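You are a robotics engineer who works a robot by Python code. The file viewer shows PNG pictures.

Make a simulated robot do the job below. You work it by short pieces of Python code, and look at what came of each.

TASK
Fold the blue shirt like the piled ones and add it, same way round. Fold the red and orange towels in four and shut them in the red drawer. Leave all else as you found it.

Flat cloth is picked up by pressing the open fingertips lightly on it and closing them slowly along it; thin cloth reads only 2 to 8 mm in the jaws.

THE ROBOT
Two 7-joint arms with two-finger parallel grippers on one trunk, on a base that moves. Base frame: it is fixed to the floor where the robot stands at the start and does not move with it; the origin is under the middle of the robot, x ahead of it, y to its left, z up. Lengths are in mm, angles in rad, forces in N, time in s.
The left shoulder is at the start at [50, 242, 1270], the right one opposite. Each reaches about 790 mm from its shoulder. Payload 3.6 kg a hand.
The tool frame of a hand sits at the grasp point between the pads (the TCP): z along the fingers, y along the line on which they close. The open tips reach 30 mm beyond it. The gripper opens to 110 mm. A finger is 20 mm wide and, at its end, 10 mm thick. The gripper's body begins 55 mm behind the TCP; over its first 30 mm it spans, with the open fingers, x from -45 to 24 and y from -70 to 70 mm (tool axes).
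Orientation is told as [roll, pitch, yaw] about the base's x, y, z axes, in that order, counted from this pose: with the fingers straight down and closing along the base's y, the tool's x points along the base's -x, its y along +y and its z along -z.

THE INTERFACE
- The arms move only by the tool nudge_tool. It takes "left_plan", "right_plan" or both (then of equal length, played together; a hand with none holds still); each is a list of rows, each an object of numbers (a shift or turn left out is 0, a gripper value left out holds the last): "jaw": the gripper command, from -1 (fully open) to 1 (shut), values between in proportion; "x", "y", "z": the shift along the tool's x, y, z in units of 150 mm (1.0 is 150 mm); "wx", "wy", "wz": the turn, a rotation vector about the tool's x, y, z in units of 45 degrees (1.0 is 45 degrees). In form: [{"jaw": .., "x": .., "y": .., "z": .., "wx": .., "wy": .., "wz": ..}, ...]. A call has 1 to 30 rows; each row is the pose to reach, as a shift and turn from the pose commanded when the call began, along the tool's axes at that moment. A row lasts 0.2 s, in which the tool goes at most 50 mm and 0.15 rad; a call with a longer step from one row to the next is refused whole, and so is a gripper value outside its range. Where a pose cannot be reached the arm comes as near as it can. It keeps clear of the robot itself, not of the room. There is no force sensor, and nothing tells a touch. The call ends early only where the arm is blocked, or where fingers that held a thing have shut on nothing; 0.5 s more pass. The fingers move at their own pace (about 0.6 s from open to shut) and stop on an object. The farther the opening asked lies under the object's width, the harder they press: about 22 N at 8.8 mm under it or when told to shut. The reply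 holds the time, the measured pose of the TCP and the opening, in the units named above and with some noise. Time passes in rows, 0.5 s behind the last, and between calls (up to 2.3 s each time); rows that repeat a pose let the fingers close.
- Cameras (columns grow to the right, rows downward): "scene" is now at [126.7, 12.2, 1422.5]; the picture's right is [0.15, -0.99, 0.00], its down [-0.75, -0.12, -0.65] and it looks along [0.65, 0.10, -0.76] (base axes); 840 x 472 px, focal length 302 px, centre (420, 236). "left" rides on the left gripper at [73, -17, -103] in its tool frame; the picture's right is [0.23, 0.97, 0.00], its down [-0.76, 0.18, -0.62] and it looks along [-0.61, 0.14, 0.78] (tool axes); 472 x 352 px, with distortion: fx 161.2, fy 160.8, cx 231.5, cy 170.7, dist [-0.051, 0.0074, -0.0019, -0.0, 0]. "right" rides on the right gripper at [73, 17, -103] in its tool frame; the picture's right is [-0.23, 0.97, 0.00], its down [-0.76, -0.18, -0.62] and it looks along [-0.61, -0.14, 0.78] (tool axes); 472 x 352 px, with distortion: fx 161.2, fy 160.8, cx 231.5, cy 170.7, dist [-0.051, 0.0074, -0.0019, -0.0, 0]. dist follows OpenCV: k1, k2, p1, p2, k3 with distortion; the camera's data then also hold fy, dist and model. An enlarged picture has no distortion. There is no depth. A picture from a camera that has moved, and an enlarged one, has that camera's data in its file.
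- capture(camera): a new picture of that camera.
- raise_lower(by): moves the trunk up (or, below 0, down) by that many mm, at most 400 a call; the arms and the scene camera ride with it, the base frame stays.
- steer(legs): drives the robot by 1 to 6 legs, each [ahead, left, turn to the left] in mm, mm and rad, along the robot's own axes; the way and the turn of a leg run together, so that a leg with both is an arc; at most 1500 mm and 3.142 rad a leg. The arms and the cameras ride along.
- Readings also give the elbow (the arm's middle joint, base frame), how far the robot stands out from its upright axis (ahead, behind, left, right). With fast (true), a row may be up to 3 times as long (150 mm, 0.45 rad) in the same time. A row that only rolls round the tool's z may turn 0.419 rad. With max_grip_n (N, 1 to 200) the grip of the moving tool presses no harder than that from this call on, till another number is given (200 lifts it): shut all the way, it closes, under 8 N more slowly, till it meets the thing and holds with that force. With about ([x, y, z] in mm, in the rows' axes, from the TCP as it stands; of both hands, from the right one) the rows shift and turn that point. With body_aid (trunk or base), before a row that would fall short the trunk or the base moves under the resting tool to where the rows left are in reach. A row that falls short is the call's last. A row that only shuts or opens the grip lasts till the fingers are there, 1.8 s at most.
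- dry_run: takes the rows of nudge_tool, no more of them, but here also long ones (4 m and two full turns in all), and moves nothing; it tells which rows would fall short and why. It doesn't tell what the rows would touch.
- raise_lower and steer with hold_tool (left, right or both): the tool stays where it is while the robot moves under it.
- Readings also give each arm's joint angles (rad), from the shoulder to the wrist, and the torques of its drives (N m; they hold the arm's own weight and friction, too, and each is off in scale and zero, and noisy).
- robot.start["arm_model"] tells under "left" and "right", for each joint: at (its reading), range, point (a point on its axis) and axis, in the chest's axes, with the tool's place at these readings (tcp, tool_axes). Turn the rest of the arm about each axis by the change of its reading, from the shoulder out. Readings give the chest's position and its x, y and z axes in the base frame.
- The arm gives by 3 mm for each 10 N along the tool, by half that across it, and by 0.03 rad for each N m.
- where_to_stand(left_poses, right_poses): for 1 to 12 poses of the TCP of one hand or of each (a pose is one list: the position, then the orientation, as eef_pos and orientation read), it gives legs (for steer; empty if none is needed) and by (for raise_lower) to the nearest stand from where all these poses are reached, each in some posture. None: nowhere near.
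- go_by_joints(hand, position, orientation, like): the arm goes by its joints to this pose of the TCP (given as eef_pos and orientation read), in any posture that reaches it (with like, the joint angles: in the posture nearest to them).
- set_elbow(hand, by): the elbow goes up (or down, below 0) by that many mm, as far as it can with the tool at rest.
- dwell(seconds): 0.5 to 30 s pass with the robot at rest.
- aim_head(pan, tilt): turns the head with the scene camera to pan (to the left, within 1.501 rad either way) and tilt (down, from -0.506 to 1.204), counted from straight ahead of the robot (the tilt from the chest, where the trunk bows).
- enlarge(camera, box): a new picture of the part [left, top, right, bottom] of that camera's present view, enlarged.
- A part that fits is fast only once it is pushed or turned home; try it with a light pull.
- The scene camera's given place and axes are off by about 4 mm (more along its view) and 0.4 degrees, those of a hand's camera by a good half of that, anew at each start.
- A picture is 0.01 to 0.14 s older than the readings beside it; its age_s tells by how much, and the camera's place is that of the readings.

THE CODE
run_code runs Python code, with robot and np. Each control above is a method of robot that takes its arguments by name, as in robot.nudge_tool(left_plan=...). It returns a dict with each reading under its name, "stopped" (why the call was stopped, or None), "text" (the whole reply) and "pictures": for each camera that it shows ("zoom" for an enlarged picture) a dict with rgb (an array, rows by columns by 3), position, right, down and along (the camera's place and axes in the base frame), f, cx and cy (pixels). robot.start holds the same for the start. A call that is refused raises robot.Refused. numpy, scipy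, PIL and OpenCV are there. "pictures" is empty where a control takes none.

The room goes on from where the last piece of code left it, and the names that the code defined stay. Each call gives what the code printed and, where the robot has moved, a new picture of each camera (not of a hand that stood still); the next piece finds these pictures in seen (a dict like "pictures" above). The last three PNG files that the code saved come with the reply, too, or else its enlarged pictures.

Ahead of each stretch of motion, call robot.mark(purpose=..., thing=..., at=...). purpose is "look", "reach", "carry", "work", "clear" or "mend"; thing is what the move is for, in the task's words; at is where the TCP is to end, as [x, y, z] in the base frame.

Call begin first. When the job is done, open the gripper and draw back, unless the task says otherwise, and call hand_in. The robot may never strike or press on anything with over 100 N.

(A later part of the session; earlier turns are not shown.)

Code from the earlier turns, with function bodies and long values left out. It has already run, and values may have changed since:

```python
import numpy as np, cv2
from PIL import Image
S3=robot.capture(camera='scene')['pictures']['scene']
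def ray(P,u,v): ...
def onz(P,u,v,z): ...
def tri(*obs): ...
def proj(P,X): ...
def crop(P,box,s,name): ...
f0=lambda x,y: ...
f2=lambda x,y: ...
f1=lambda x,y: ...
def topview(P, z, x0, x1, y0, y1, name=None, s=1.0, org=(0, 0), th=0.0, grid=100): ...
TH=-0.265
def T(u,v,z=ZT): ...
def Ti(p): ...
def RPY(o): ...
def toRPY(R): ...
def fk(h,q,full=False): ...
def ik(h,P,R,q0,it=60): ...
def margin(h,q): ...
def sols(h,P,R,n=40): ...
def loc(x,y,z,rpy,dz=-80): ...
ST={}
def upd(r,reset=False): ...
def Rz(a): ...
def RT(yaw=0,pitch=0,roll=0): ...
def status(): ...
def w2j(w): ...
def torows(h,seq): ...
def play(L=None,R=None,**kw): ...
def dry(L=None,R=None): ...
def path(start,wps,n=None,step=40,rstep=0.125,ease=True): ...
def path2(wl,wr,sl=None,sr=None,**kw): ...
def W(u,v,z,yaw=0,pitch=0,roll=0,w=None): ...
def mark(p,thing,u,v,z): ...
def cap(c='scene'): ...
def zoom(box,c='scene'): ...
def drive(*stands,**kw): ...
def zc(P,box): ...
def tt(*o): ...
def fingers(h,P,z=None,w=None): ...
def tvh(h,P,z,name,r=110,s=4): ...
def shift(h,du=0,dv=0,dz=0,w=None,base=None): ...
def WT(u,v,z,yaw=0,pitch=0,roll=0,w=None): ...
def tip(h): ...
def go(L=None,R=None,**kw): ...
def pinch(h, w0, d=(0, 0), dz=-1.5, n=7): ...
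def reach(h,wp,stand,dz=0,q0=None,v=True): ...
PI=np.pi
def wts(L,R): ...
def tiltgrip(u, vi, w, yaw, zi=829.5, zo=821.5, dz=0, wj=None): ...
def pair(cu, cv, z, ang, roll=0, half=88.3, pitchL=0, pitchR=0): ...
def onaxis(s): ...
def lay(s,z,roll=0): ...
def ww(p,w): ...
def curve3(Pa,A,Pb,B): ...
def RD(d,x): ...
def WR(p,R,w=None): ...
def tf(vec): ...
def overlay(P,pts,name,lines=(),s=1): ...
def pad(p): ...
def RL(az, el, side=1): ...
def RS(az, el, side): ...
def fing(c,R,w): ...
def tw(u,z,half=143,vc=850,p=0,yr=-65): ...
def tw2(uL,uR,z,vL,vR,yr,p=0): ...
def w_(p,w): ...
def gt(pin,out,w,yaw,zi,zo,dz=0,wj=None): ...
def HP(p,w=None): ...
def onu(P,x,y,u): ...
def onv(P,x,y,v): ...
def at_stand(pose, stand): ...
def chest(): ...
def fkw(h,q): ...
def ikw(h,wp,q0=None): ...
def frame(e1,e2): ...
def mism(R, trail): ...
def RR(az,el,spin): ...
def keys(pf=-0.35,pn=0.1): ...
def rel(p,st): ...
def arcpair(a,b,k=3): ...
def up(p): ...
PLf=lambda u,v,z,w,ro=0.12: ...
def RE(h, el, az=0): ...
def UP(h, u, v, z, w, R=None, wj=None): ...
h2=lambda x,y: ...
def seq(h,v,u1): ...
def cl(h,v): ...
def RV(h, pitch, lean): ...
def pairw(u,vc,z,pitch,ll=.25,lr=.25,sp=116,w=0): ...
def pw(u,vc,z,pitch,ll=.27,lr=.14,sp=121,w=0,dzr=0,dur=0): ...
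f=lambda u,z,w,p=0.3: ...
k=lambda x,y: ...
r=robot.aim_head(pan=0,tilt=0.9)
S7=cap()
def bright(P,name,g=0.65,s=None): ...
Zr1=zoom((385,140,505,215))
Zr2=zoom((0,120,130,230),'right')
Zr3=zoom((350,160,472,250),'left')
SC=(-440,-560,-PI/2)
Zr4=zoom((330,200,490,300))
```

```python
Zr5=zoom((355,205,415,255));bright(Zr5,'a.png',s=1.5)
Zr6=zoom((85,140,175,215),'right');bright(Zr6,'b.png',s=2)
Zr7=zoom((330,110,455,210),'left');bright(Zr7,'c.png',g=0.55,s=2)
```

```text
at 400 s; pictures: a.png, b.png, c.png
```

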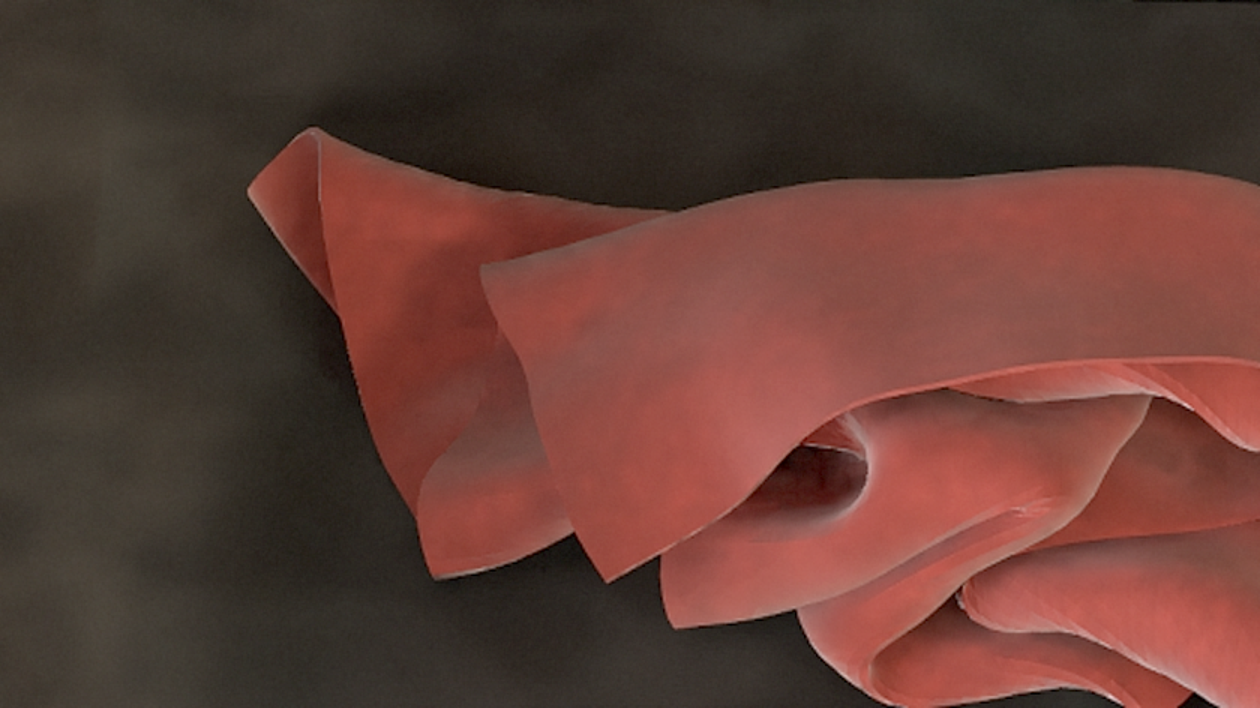

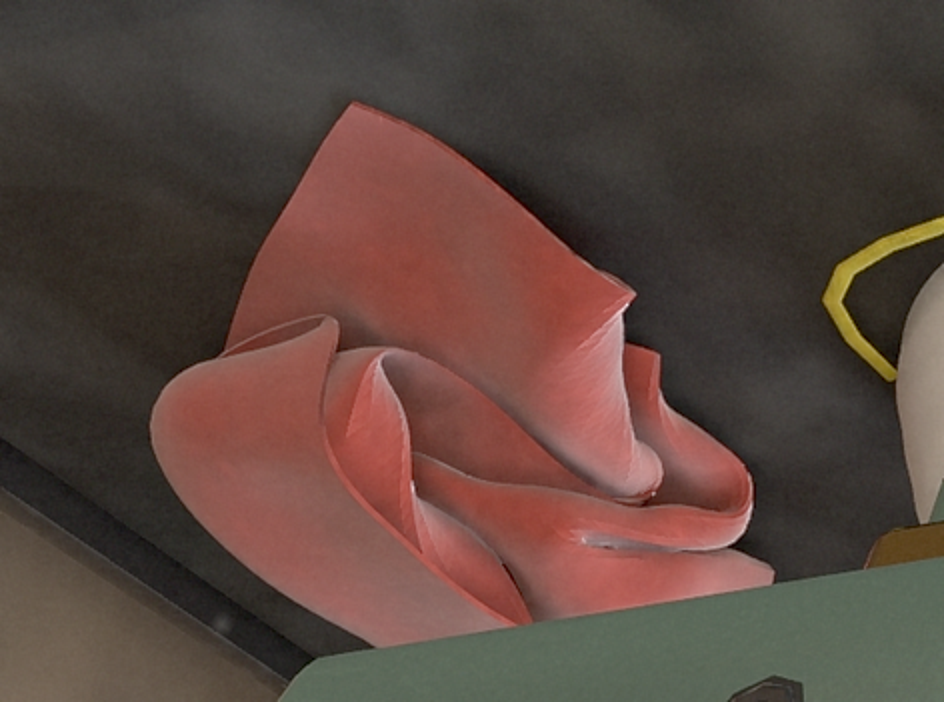

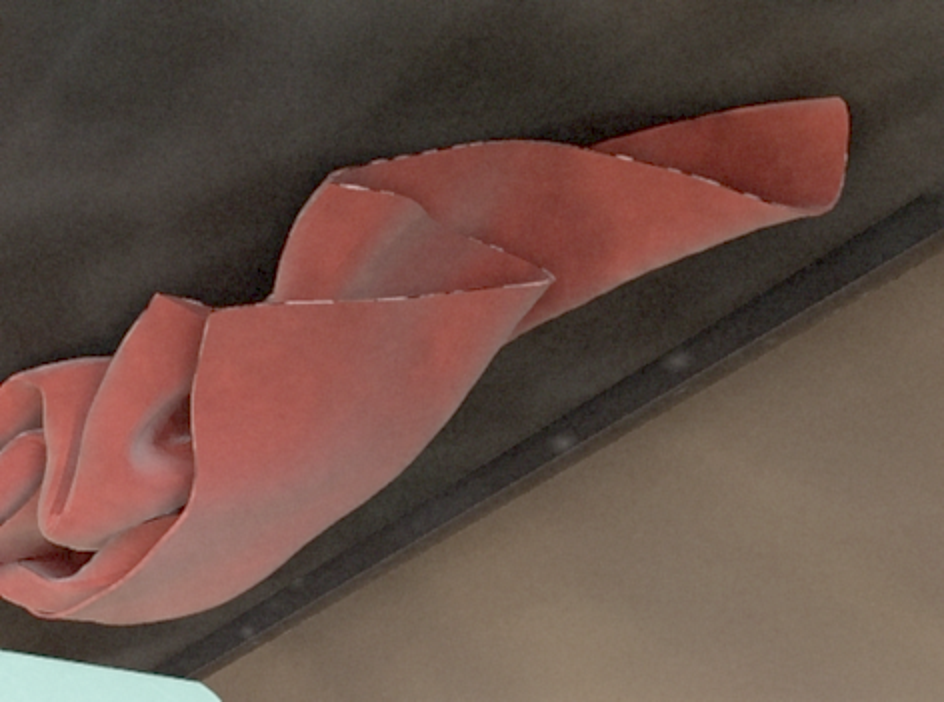

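```python
g=lambda x,y:(x/1.5,y/1.5)
print('B',tt((Zr5,*g(610,582)),(Zr7,*h2(210,311))),tt((Zr4,*h2(590,435)),(Zr1,*h2(560,547)),(Zr7,*h2(210,311))))
print('fold1',tt((Zr5,*g(482,266)),(Zr7,*h2(553,279))),'fold2',tt((Zr5,*g(435,579)),(Zr7,*h2(332,176))),'pleat',tt((Zr5,*g(674,629)),(Zr7,*h2(157,294))),'fold3',tt((Zr5,*g(314,128)),(Zr7,*h2(828,212))),'fold4',tt((Zr5,*g(248,191)),(Zr7,*h2(842,97))))
print('B edge1',curve3(Zr5,[g(660,555),g(720,518),g(780,465),g(850,410),g(950,380)],Zr7,[h2(210,311),h2(195,380),h2(195,470),h2(180,520),h2(130,575),h2(60,612)]))
print('B edge2',curve3(Zr5,[g(575,530),g(545,450),g(525,370)],Zr7,[h2(210,311),h2(300,303),h2(420,296),h2(553,279)]))
print('A',tt((Zr4,*h2(1253,483)),(Zr6,*h2(355,102))),'A fold',tt((Zr4,*h2(1052,558)),(Zr6,*h2(634,295))),'wrap',tt((Zr4,*h2(1068,362)),(Zr6,*h2(335,318))))
print('A edge1',curve3(Zr4,[h2(1200,415),h2(1140,345),h2(1085,285)],Zr6,[h2(355,102),h2(300,185),h2(255,265),h2(228,345)]))
print('A edge2',curve3(Zr4,[h2(1200,518),h2(1130,540)],Zr6,[h2(355,102),h2(440,145),h2(540,220),h2(634,295)]))
S8=seen['scene'];PL,PR=seen['left'],seen['right']
print('rim corner',tt((Zr4,*h2(1385,20)),(Zr1,*h2(1540,260)),(PR,22,150)),'floor corner',Ti(onz(Zr4,*h2(1366,56),965)).round())
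print('valve',tt((Zr4,*h2(764,776)),(Zr1,*h2(712,838))))
S9=zoom((170,190,350,350));bright(S9,'a.png',g=0.5,s=1.5)
```

```text
B (array([ -339.6, -1068.9,   982.6]), [1.3, 1.3]) (array([ -339.4, -1068.6,   983.4]), [1.5, 0.5, 1.0])
fold1 (array([ -308.1, -1142.2,   982.8]), [1.2, 1.2]) fold2 (array([ -304.3, -1081.8,   965.5]), [1.6, 1.6]) pleat (array([ -349.2, -1072.4,   963.4]), [1.2, 1.2]) fold3 (array([ -273.7, -1169.4,   990.6]), [1.0, 1.0]) fold4 (array([ -256.3, -1174.3,   966.6]), [1.1, 1.1])
B edge1 [([-362.0, -1009.0, 1070.0], 0.0), ([-355.0, -1103.0, 955.0], 0.0), ([-369.0, -1093.0, 985.0], 0.0), ([-381.0, -1102.0, 990.0], 0.0), ([-397.0, -1138.0, 954.0], 0.0)]
B edge2 [([-333.0, -1076.0, 986.0], 0.0), ([-326.0, -1094.0, 986.0], 0.0), ([-320.0, -1114.0, 985.0], 0.1)]
A (array([ -519.1, -1070.8,   957.1]), [2.4, 2.4]) A fold (array([ -463.5, -1037.2,   968.3]), [2.4, 2.4]) wrap (array([ -469.1, -1110.2,   962.8]), [0.1, 0.1])
A edge1 [([-505.0, -1088.0, 968.0], 0.0), ([-489.0, -1111.0, 970.0], 0.0), ([-473.0, -1131.0, 971.0], 0.8)]
A edge2 [([-505.0, -1065.0, 952.0], 0.0), ([-486.0, -1056.0, 954.0], 0.0)]
rim corner (array([ -567.9, -1247.3,   962.8]), [1.0, 3.3, 3.4]) floor corner [ -562. -1229.   965.]
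valve (array([-396.1, -938.6, 1028.7]), [0.2, 0.2])
at 400 s; pictures: a.png
```

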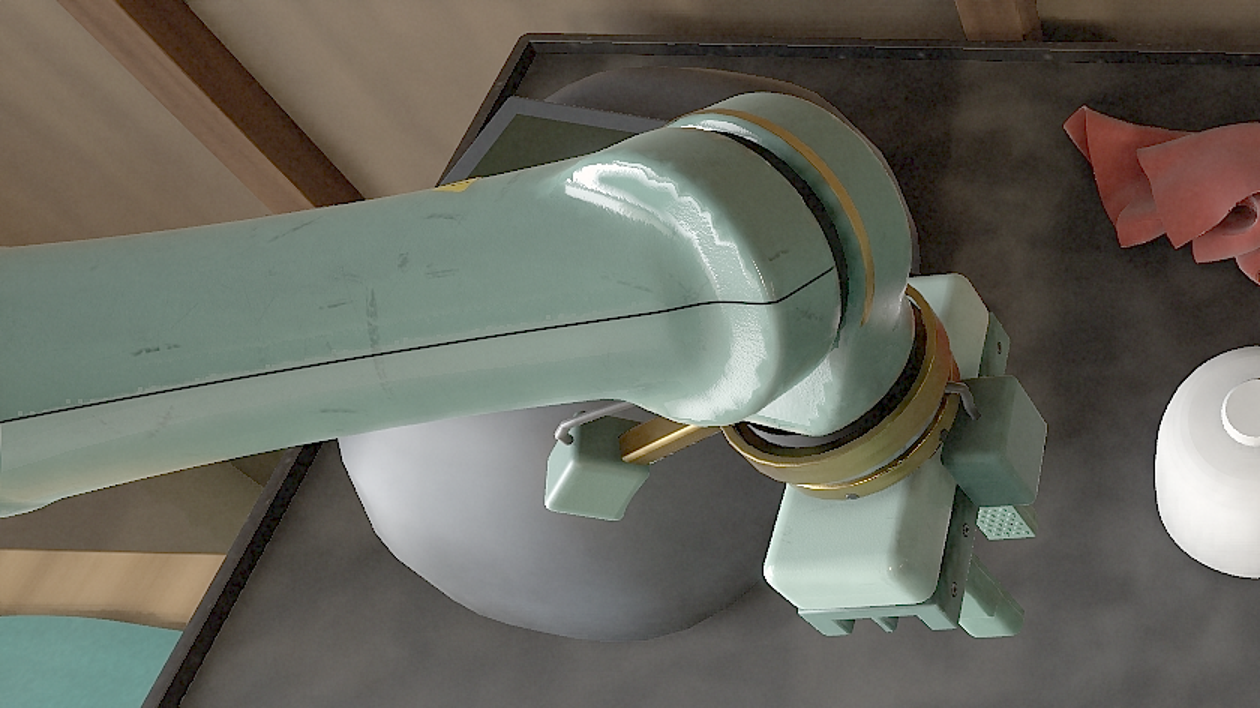

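```python
from scipy.optimize import least_squares
sil=[(S7,x/2,y/2) for x,y in((556,375),(562,345),(585,315),(660,272),(715,288),(742,325),(747,360),(735,400),(700,440),(660,462),(562,410))]
sil+=[(S9,*g(x,y)) for x,y in((340,440),(375,530),(470,610),(620,640),(750,592),(917,250),(895,170),(820,105),(670,66),(560,97))]
sil+=[(S3,*k(x,y)) for x,y in((463,300),(475,265),(500,247),(575,245),(597,280),(470,335))]
def resid(p):
    c=T(*p[:3]);A=np.diag(1/np.array(p[3:6]))@Rz(TH+p[6]).T;out=[]
    for P,x,y in sil:
        o,d=ray(P,x,y);o=A@(o-c);d=A@d;d/=np.linalg.norm(d);out.append((np.linalg.norm(o-(o@d)*d)-1)*130)
    return np.r_[out,(p[2]-990)*.05]
fit=least_squares(resid,[-100,-1000,990,120,150,150,0],loss='soft_l1',f_scale=4);HM=fit.x;print(HM.round(2),np.round(fit.fun))
def dhelm(p):
    A=np.diag(1/HM[3:6])@Rz(TH+HM[6]).T;q=A@(np.array(p)-T(*HM[:3]));n=np.linalg.norm(q);return (n-1)/np.linalg.norm(A.T@(q/n))
def clear(h,wp,q0=None):
    q,e,er=ikw(h,wp,q0);c,A=chest();pts=[c+A@p for p in fk(h,q,True)[2]];P,R=wp[:2]
    cam=P+R@np.array([78,-17 if h=='left' else 17,-115])
    fa=min(dhelm(pts[5]+s*(pts[3]-pts[5])) for s in np.linspace(0,1,8))
    body=[P+R@np.array([x,y,z]) for x in(-24,24) for y in(-70,70) for z in(-55,-100)]
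    dm=lambda p:(np.linalg.norm((p-T(-396,-939,960))/[58,58,72])-1)*60
    print(h,q.round(2),round(e),'cam',round(dhelm(cam)-20),'forearm axis',round(fa),'wrist',Ti(pts[5]).round(),'elbow',Ti(pts[3]).round(),'body-mask',round(min(map(dm,body))),'body z',round(min(b[2] for b in body)))
for az,el in((14,45),(25,42),(25,48),(20,50),(35,42)):
    clear('left',WR((-345,-1088,983),RS(-PI/2-np.radians(az),np.radians(el),-1)))
print(Ti(ST['left_elbow']))
```

```text
[ -79.68 -987.36 1010.49  121.76  159.57  114.66   -3.27] [-1.  1. -4.  1. -1. -2. -1. -2. -4. -0. -3.  2. -2. -5.  1.  6.  4.  4.
 -3. -0.  1.  0.  4. -1.  1.  0.  5.  1.]
left [ 0.79  0.38 -1.36  1.29  0.4  -0.87 -0.27] 0 cam 32 forearm axis 131 wrist [-307. -937. 1138.] elbow [-107. -755. 1240.] body-mask 13 body z 994
left [ 0.76  0.44 -1.33  1.28  0.43 -0.62 -0.57] 0 cam 14 forearm axis 109 wrist [-276. -940. 1130.] elbow [ -90. -746. 1240.] body-mask 31 body z 988
left [ 0.81  0.42 -1.33  1.26  0.65 -0.74 -0.69] 0 cam 24 forearm axis 119 wrist [-283. -955. 1146.] elbow [ -97. -757. 1248.] body-mask 34 body z 999
left [ 0.82  0.39 -1.34  1.27  0.64 -0.84 -0.55] 0 cam 31 forearm axis 129 wrist [-297. -955. 1152.] elbow [-104. -761. 1248.] body-mask 27 body z 1003
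left [ 0.82  0.47 -1.39  1.23  0.71 -0.44 -0.99] 0 cam 7 forearm axis 90 wrist [-251. -954. 1130.] elbow [ -82. -754. 1253.] body-mask 51 body z 988
[   1.34703877 -738.42372354 1313.2       ]
at 400 s; pictures: none, as the robot has not moved
```

```python
RB=RS(-PI/2-np.radians(22),np.radians(46),-1);dB=tf(RB[:,2])
A0=np.array([-519,-1071.]);dA=np.array([0.97,-0.22]);dA/=np.linalg.norm(dA)
RA=RD((0,0,-1),(0.22,0.97,0))
GB=np.array([-346,-1086,982.])
preB=GB-dB*48+[0,0,4];preA=np.r_[A0+dA*12,1008]
DZ=-80
L,R=path2([WR(preB-[0,0,DZ],RB,34)],[WR(preA-[0,0,DZ]+[0,0,0],RA,36)])
for p in L[::2]+[L[-1],WR(preB,RB),WR(GB,RB)]: clear('left',p)
mark('reach','red towel',*(preB-30*dB))
go(L,R)
r=robot.raise_lower(by=DZ);upd(r,True);status();print(tip('left'),tip('right'),Ti(ST['left_elbow']))
Z=zoom((320,150,500,280));bright(Z,'a.png',s=1.5)
ZL=zoom((150,40,330,175),'left');bright(ZL,'b.png',s=2)
ZR=zoom((150,40,330,175),'right');bright(ZR,'c.png',s=2)
```

```text
left [ 0.96  0.77 -1.41  2.15  1.57 -1.7   0.27] 0 cam 142 forearm axis 230 wrist [-273. -834. 1298.] elbow [   0. -739. 1312.] body-mask 136 body z 1159
left [ 0.95  0.75 -1.39  2.12  1.47 -1.68  0.19] 0 cam 133 forearm axis 228 wrist [-276. -843. 1298.] elbow [  -5. -742. 1309.] body-mask 138 body z 1153
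left [ 0.94  0.73 -1.36  2.08  1.36 -1.63  0.1 ] 0 cam 125 forearm axis 223 wrist [-278. -852. 1296.] elbow [ -10. -743. 1305.] body-mask 141 body z 1146
left [ 0.93  0.71 -1.34  2.04  1.25 -1.57  0.01] 0 cam 117 forearm axis 218 wrist [-279. -862. 1292.] elbow [ -15. -745. 1300.] body-mask 145 body z 1140
left [ 0.91  0.69 -1.32  1.98  1.13 -1.5  -0.1 ] 0 cam 110 forearm axis 212 wrist [-279. -873. 1286.] elbow [ -20. -745. 1295.] body-mask 127 body z 1133
left [ 0.9   0.67 -1.3   1.93  1.01 -1.4  -0.2 ] 0 cam 103 forearm axis 204 wrist [-279. -885. 1279.] elbow [ -25. -747. 1291.] body-mask 112 body z 1126
left [ 0.89  0.65 -1.28  1.86  0.88 -1.28 -0.3 ] 0 cam 97 forearm axis 196 wrist [-278. -898. 1270.] elbow [ -31. -748. 1286.] body-mask 100 body z 1120
left [ 0.88  0.63 -1.28  1.79  0.78 -1.16 -0.39] 0 cam 93 forearm axis 188 wrist [-277. -911. 1261.] elbow [ -37. -750. 1283.] body-mask 94 body z 1114
left [ 0.88  0.62 -1.28  1.78  0.76 -1.14 -0.4 ] 0 cam 92 forearm axis 186 wrist [-276. -913. 1259.] elbow [ -38. -751. 1283.] body-mask 93 body z 1113
left [ 0.78  0.55 -1.33  1.57  0.55 -0.92 -0.43] 0 cam 34 forearm axis 139 wrist [-276. -913. 1179.] elbow [ -57. -740. 1254.] body-mask 44 body z 1033
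left [ 0.79  0.41 -1.34  1.29  0.52 -0.75 -0.54] 0 cam 24 forearm axis 120 wrist [-289. -944. 1140.] elbow [ -97. -753. 1243.] body-mask 26 body z 995
t 404.0 robot uv [-446. -524.] hd -1.553 chest z 1450.5 stopped None
  left uvz [ -326.1 -1035.9  1122.2] err [-0.4 -0.1  0.1] w 33.7 q [ 0.92  0.63 -1.33  1.78  0.76 -1.13 -0.37] tq [12.06, 2.81, 6.14, 3.75]
  right uvz [ -507.2 -1073.3  1118.1] err [0.1 0.3 0.1] w 35.9 q [ 1.49  0.09 -1.98  0.88  2.18 -1.41  1.41] tq [21.88, -0.21, 3.27, -2.52]
t 405.5 robot uv [-446. -524.] hd -1.553 chest z 1370.2 stopped None
  left uvz [ -325.6 -1035.8  1043. ] err [0. 0. 0.] w 33.7 q [ 0.82  0.61 -1.18  1.81  0.76 -1.2  -0.44] tq [11.98, 1.33, 5.87, 4.23]
  right uvz [ -507.2 -1073.1  1038.1] err [0. 0. 0.] w 35.9 q [ 1.28  0.15 -1.46  0.94  1.81 -1.73  1.57] tq [21.63, -1.22, 3.26, 0.66]
[ -333.29992646 -1055.09045401  1021.33777482] [ -507.26489397 -1073.04772034  1008.100075  ] [ -39.87606482 -746.50244437 1185.9       ]
at 406 s; pictures: scene, right, left, a.png, b.png, c.png
```

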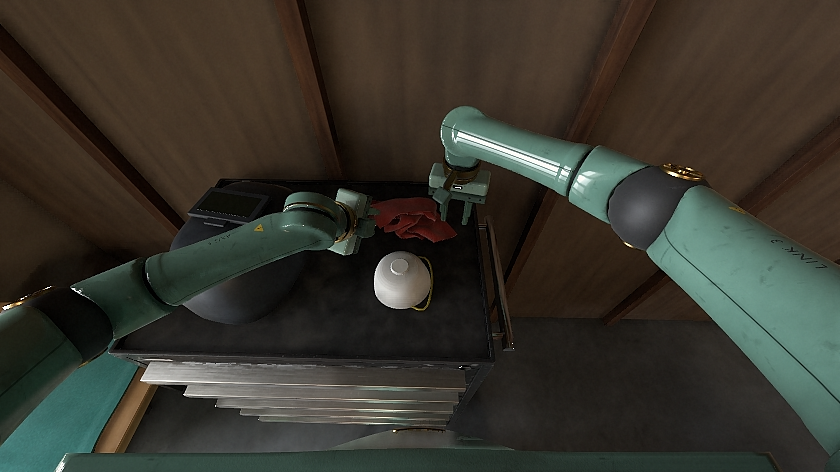

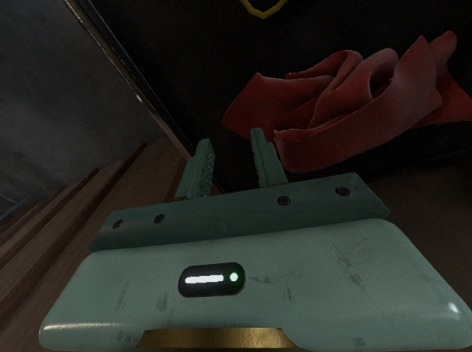

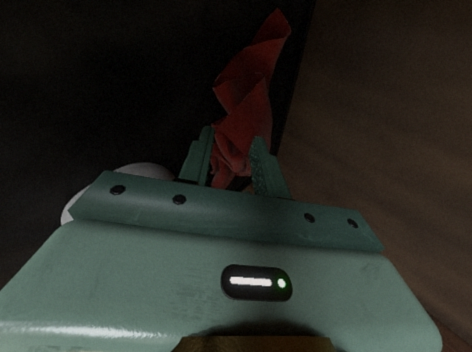

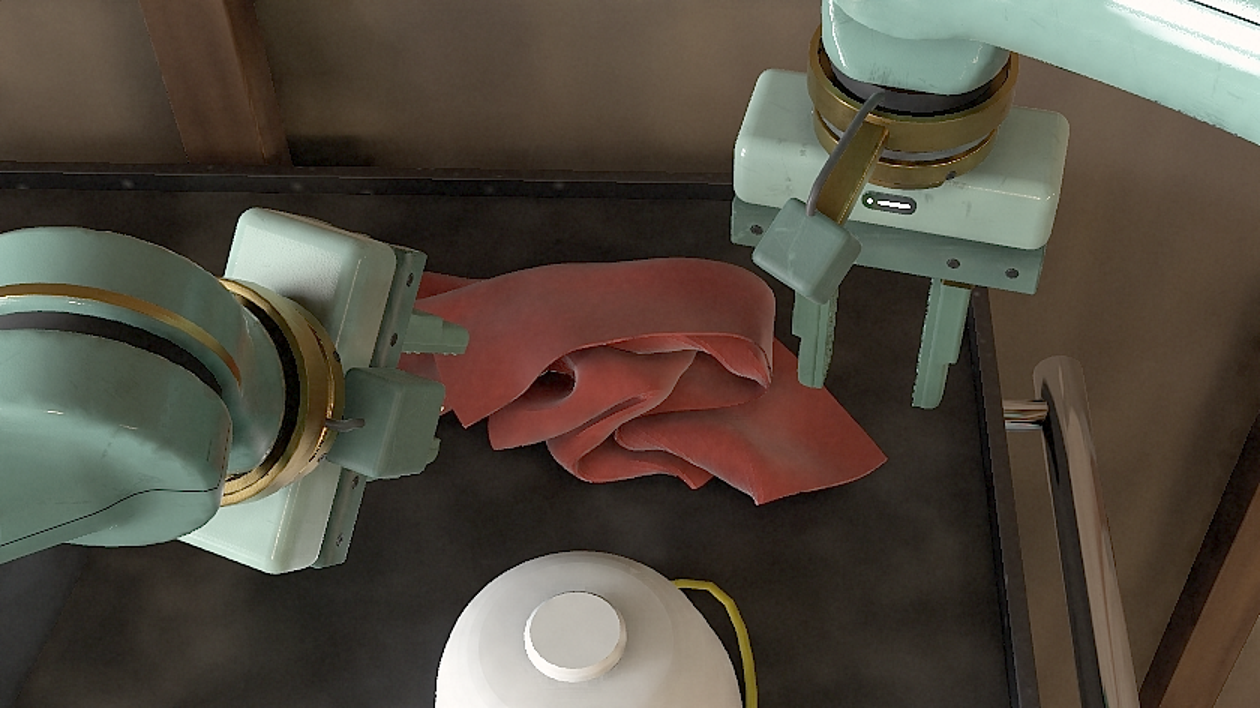

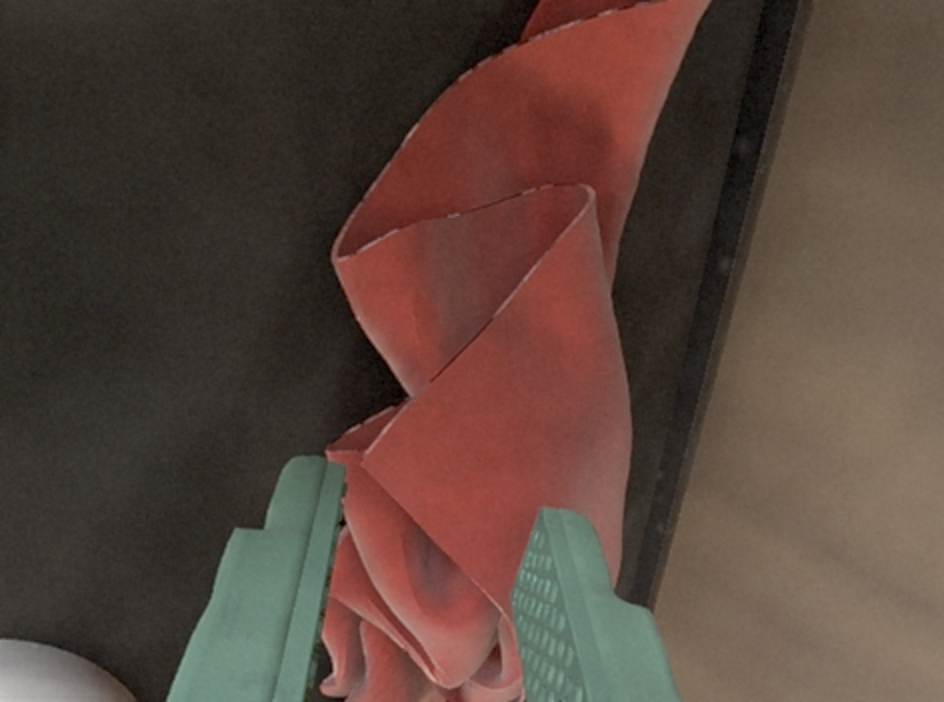

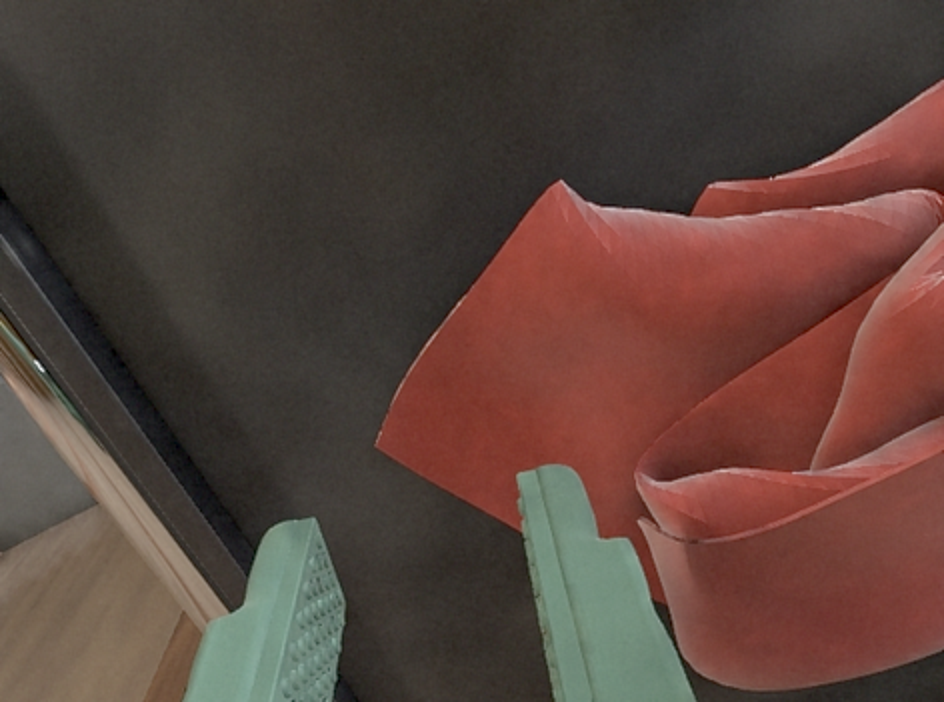

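```python
print('B',tt((Z,*g(465,428)),(ZL,*h2(362,465))),tt((Zr7,*h2(210,311)),(ZL,*h2(362,465))))
print('pleat',tt((Z,*g(493,449)),(ZL,*h2(327,452))),'fold2',tt((Zr7,*h2(332,176)),(ZL,*h2(333,258))))
print('e2',curve3(Zr5,[g(575,530),g(545,450)],ZL,[h2(362,465),h2(410,400),h2(490,322),h2(590,195)]),'e1',curve3(Z,[g(490,412),g(520,390),g(550,365)],ZL,[h2(362,465),h2(420,525),h2(470,578),h2(510,620)]))
print('A',tt((Z,*g(887,460)),(ZR,*h2(375,446))),tt((Zr6,*h2(355,102)),(ZR,*h2(375,446))),tt((Zr4,*h2(1253,483)),(ZR,*h2(375,446))))
print('A fold',tt((Z,*g(757,505)),(ZR,*h2(561,180))),tt((Zr6,*h2(634,295)),(ZR,*h2(561,180))))
print('flat tip',tt((Z,*g(696,489)),(ZR,*h2(711,183))),tt((Zr6,*h2(657,353)),(ZR,*h2(711,183))))
print('A e2',curve3(Z,[g(850,480),g(800,493)],ZR,[h2(375,446),h2(400,385),h2(450,312),h2(561,180)]),'e1',curve3(Z,[g(860,425),g(835,398)],ZR,[h2(375,446),h2(450,490),h2(520,532)]))
im=np.array(tvh('right',ZR,961,'a.png',r=70,s=6));Image.fromarray((255*(im/255.)**.6).astype(np.uint8)).save('a.png')
im=np.array(tvh('left',ZL,983,'b.png',r=90,s=5));Image.fromarray((255*(im/255.)**.6).astype(np.uint8)).save('b.png')
```

```text
B (array([ -340.1, -1066.6,   986. ]), [1.3, 1.3]) (array([ -337.2, -1065.4,   988.4]), [1.2, 1.2])
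pleat (array([ -349.7, -1071.1,   966.1]), [0.9, 0.9]) fold2 (array([ -302.3, -1077. ,   972.5]), [1.1, 1.1])
e2 [([-334.0, -1075.0, 988.0], 0.0), ([-327.0, -1093.0, 988.0], 0.0)] e1 [([-350.0, -1073.0, 987.0], 0.0), ([-363.0, -1078.0, 995.0], 0.0), ([-376.0, -1084.0, 1006.0], 0.0)]
A (array([ -517.3, -1063.7,   969.7]), [1.5, 1.5]) (array([ -518.9, -1067.8,   956.8]), [0.1, 0.1]) (array([ -517.1, -1063.9,   969.6]), [1.5, 1.5])
A fold (array([ -462.4, -1031.6,   980. ]), [0.4, 0.4]) (array([ -461.9, -1034.7,   966.7]), [1.2, 1.2])
flat tip (array([ -437.5, -1045. ,   972.7]), [0.2, 0.2]) (array([ -434.8, -1049.6,   957. ]), [1.3, 1.3])
A e2 [([-502.0, -1052.0, 971.0], 0.1), ([-481.0, -1040.0, 977.0], 0.1)] e1 [([-505.0, -1061.0, 997.0], 0.0), ([-495.0, -1078.0, 994.0], 0.0)]
at 406 s; pictures: a.png, b.png
```

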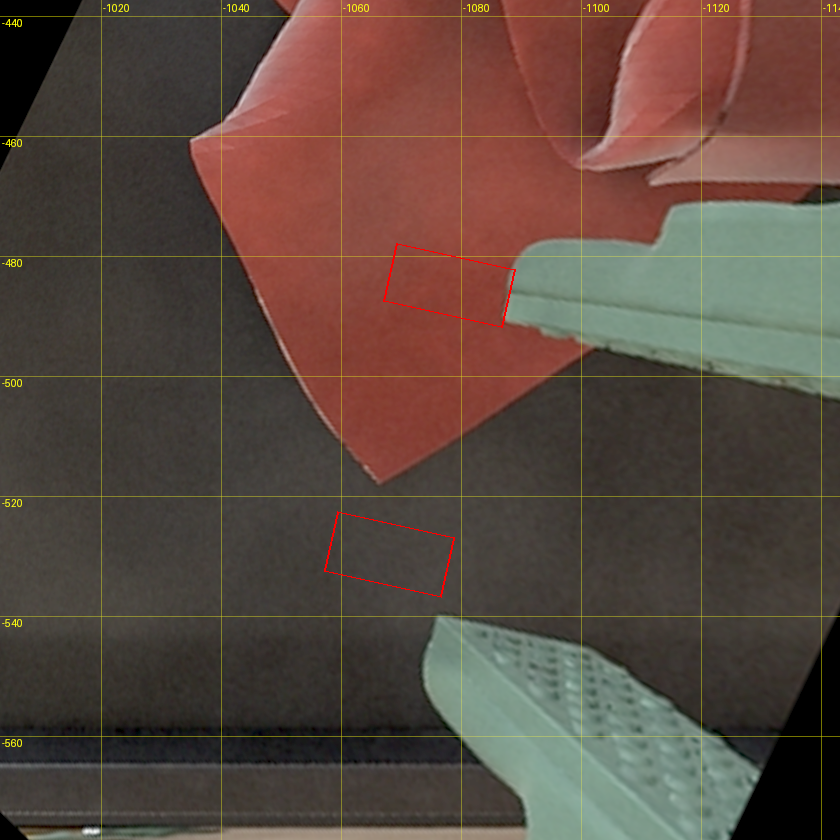

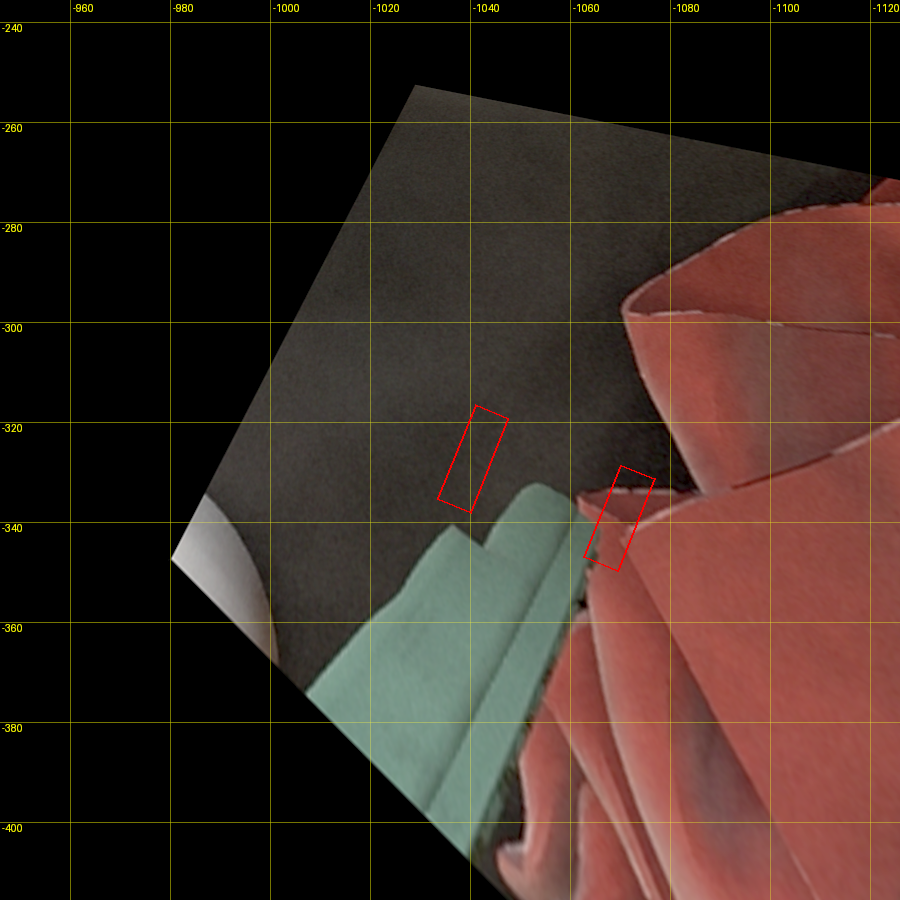

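```python
hB=np.array([dB[0],dB[1]])/np.hypot(dB[0],dB[1]);B0=np.array([-339.5,-1067])
def LO(s,z,w,wj=None,R=RB):
    n=R[:,1]*np.sign(R[2,1]);p=B0+hB*s
    return (T(p[0],p[1],z)+n*w/2-30*R[:,2],R,w if wj is None else wj)
L=[LO(-20,998,34),LO(-12,982,34),LO(-4,977,34),LO(5,978,34),LO(9,988,34),LO(14,995,34),LO(21,997,32),LO(23,996,30)]
for p in(L[2],L[3],L[-1]): clear('left',p)
cA=np.array([-506.5,-1070.])
R=[WR((*cA,z),RA,36) for z in(998,986,976,969,965,963,962,962)]
mark('reach','red towel',*Ti(L[-1][0]))
go(L,R)
Z=zoom((350,170,490,270));bright(Z,'a.png',s=1.5)
ZL=zoom((170,70,310,175),'left');bright(ZL,'b.png',s=2)
ZR=zoom((170,70,310,175),'right');bright(ZR,'c.png',s=2)
```

```text
left [ 0.81  0.54 -1.2   1.65  0.69 -1.08 -0.51] 0 cam 23 forearm axis 99 wrist [-285. -933. 1147.] elbow [ -61. -752. 1176.] body-mask 26 body z 1001
left [ 0.83  0.52 -1.2   1.61  0.7  -1.07 -0.53] 0 cam 27 forearm axis 99 wrist [-289. -941. 1148.] elbow [ -67. -757. 1177.] body-mask 27 body z 1002
left [ 0.87  0.49 -1.19  1.57  0.75 -1.09 -0.55] 0 cam 42 forearm axis 105 wrist [-295. -957. 1165.] elbow [ -75. -769. 1185.] body-mask 36 body z 1019
t 407.8 robot uv [-446. -524.] hd -1.553 chest z 1370.2 stopped None
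  left uvz [ -344.7 -1078.7  1027.3] err [-0.4  0.3 -0.7] w 29.7 q [ 0.87  0.49 -1.19  1.58  0.74 -1.09 -0.54] tq [13.36, 0.81, 5.6, 4.2]
  right uvz [ -506.1 -1070.7   993.5] err [ 0.4 -0.7  1.5] w 35.6 q [ 1.21  0.11 -1.46  0.85  1.72 -1.62  1.49] tq [18.85, -0.29, 2.75, 1.12]
at 408 s; pictures: scene, right, left, a.png, b.png, c.png
```

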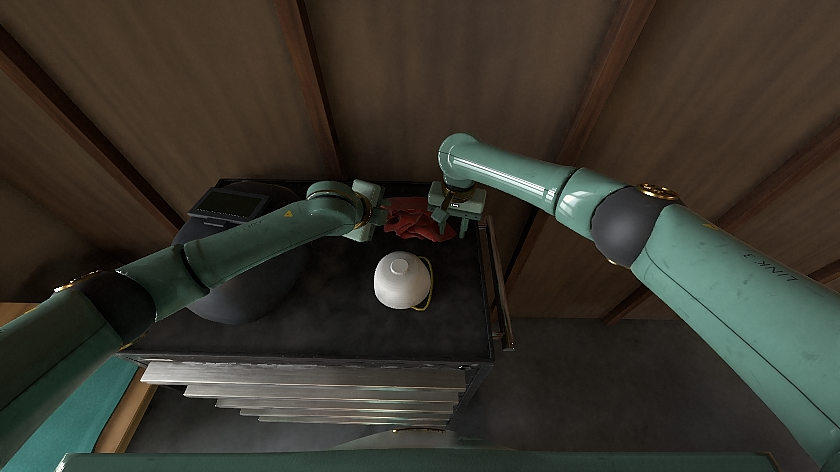

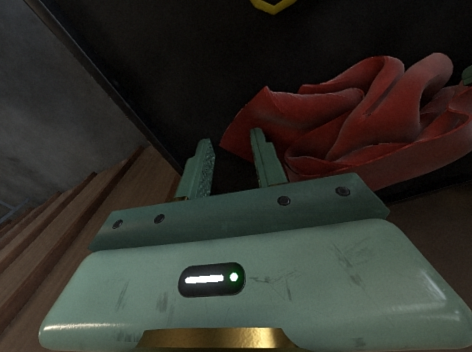

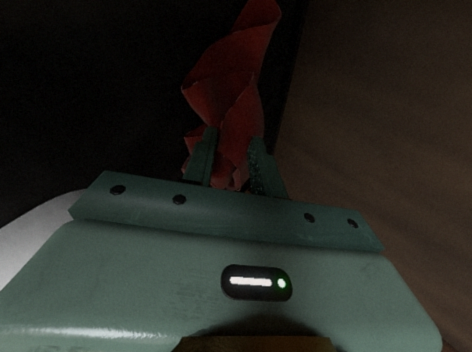

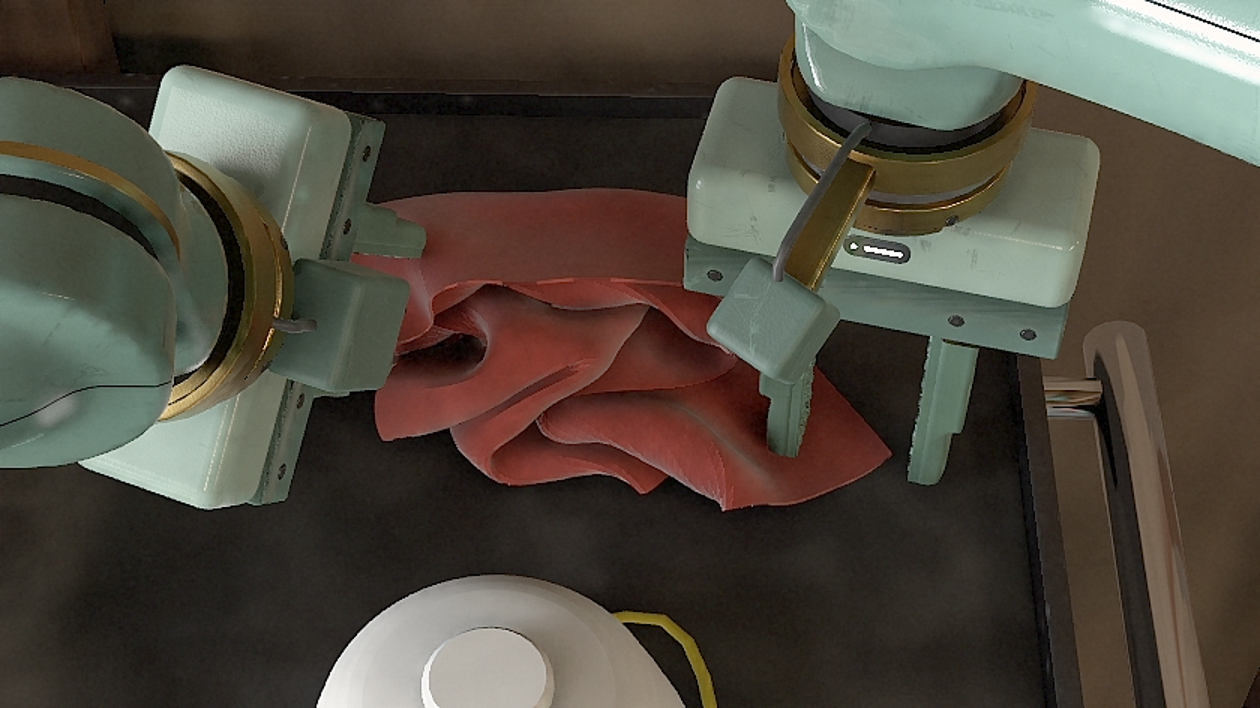

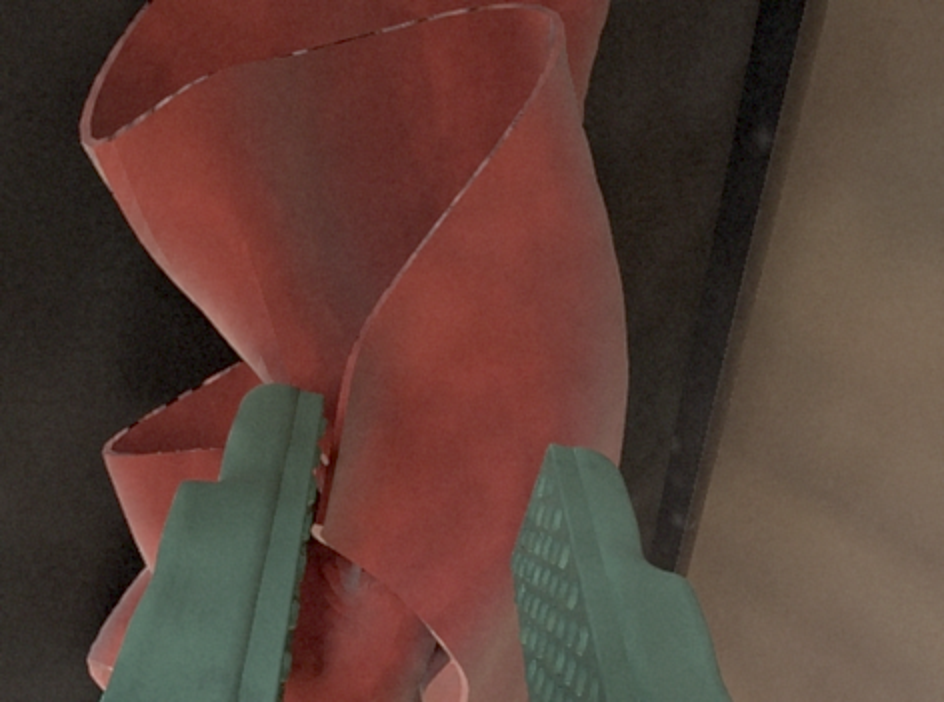

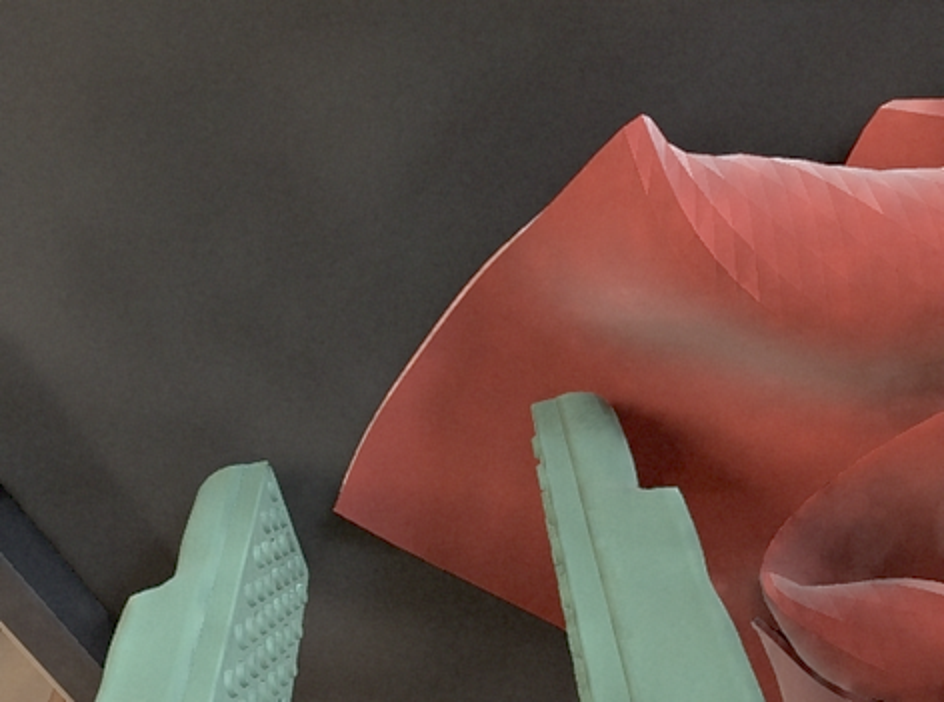

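```python
p,Rr=np.array(ST['left_eef_pos']),RPY(ST['left_orientation']);sg=-np.sign(Rr[2,1])
for x in(10,0,-10):
    print(x,[ (d,(proj(ZL,p+Rr@[x,sg*(14.85-1),30-d])[0]*2).round().tolist()) for d in(0,10,20,30)])
print('tip upper',[(proj(ZL,p+Rr@[x,-sg*14.85,30])[0]*2).round().tolist() for x in(10,-10)])
```

```text
10 [(0, [328.0, 418.0]), (10, [322.0, 451.0]), (20, [317.0, 489.0]), (30, [310.0, 532.0])]
0 [(0, [315.0, 482.0]), (10, [310.0, 518.0]), (20, [303.0, 557.0]), (30, [296.0, 602.0])]
-10 [(0, [304.0, 541.0]), (10, [298.0, 578.0]), (20, [291.0, 620.0]), (30, [284.0, 666.0])]
tip upper [[530.0, 461.0], [491.0, 578.0]]
at 408 s; pictures: none, as the robot has not moved
```

```python
R=pinch('right',36,d=dA,dz=-1.2,n=6)
L=[LO(26,994,30),LO(27,993,24),LO(27,993,17),LO(27,993,10,wj=10),LO(27,993,3,wj=0),LO(27,993,3,wj=0)]
go(L,R)
Z=zoom((350,170,490,270));bright(Z,'a.png',s=1.5)
ZL=zoom((170,70,310,175),'left');bright(ZL,'b.png',s=2)
ZR=zoom((170,70,310,175),'right');bright(ZR,'c.png',s=2)
```

```text
t 409.6 robot uv [-446. -524.] hd -1.553 chest z 1370.2 stopped None
  left uvz [ -342.1 -1073.3  1014.9] err [ 0.1  0.4 -0.7] w 2.0 q [ 0.84  0.49 -1.2   1.58  0.71 -1.06 -0.54] tq [13.25, 0.93, 5.45, 4.57]
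  right uvz [ -492.3 -1073.9   993.7] err [-0.9 -0.5  2.9] w 3.7 q [ 1.22  0.05 -1.46  0.77  1.71 -1.61  1.47] tq [16.59, -1.9, 2.15, 0.8]
at 410 s; pictures: scene, right, left, a.png, b.png, c.png
```

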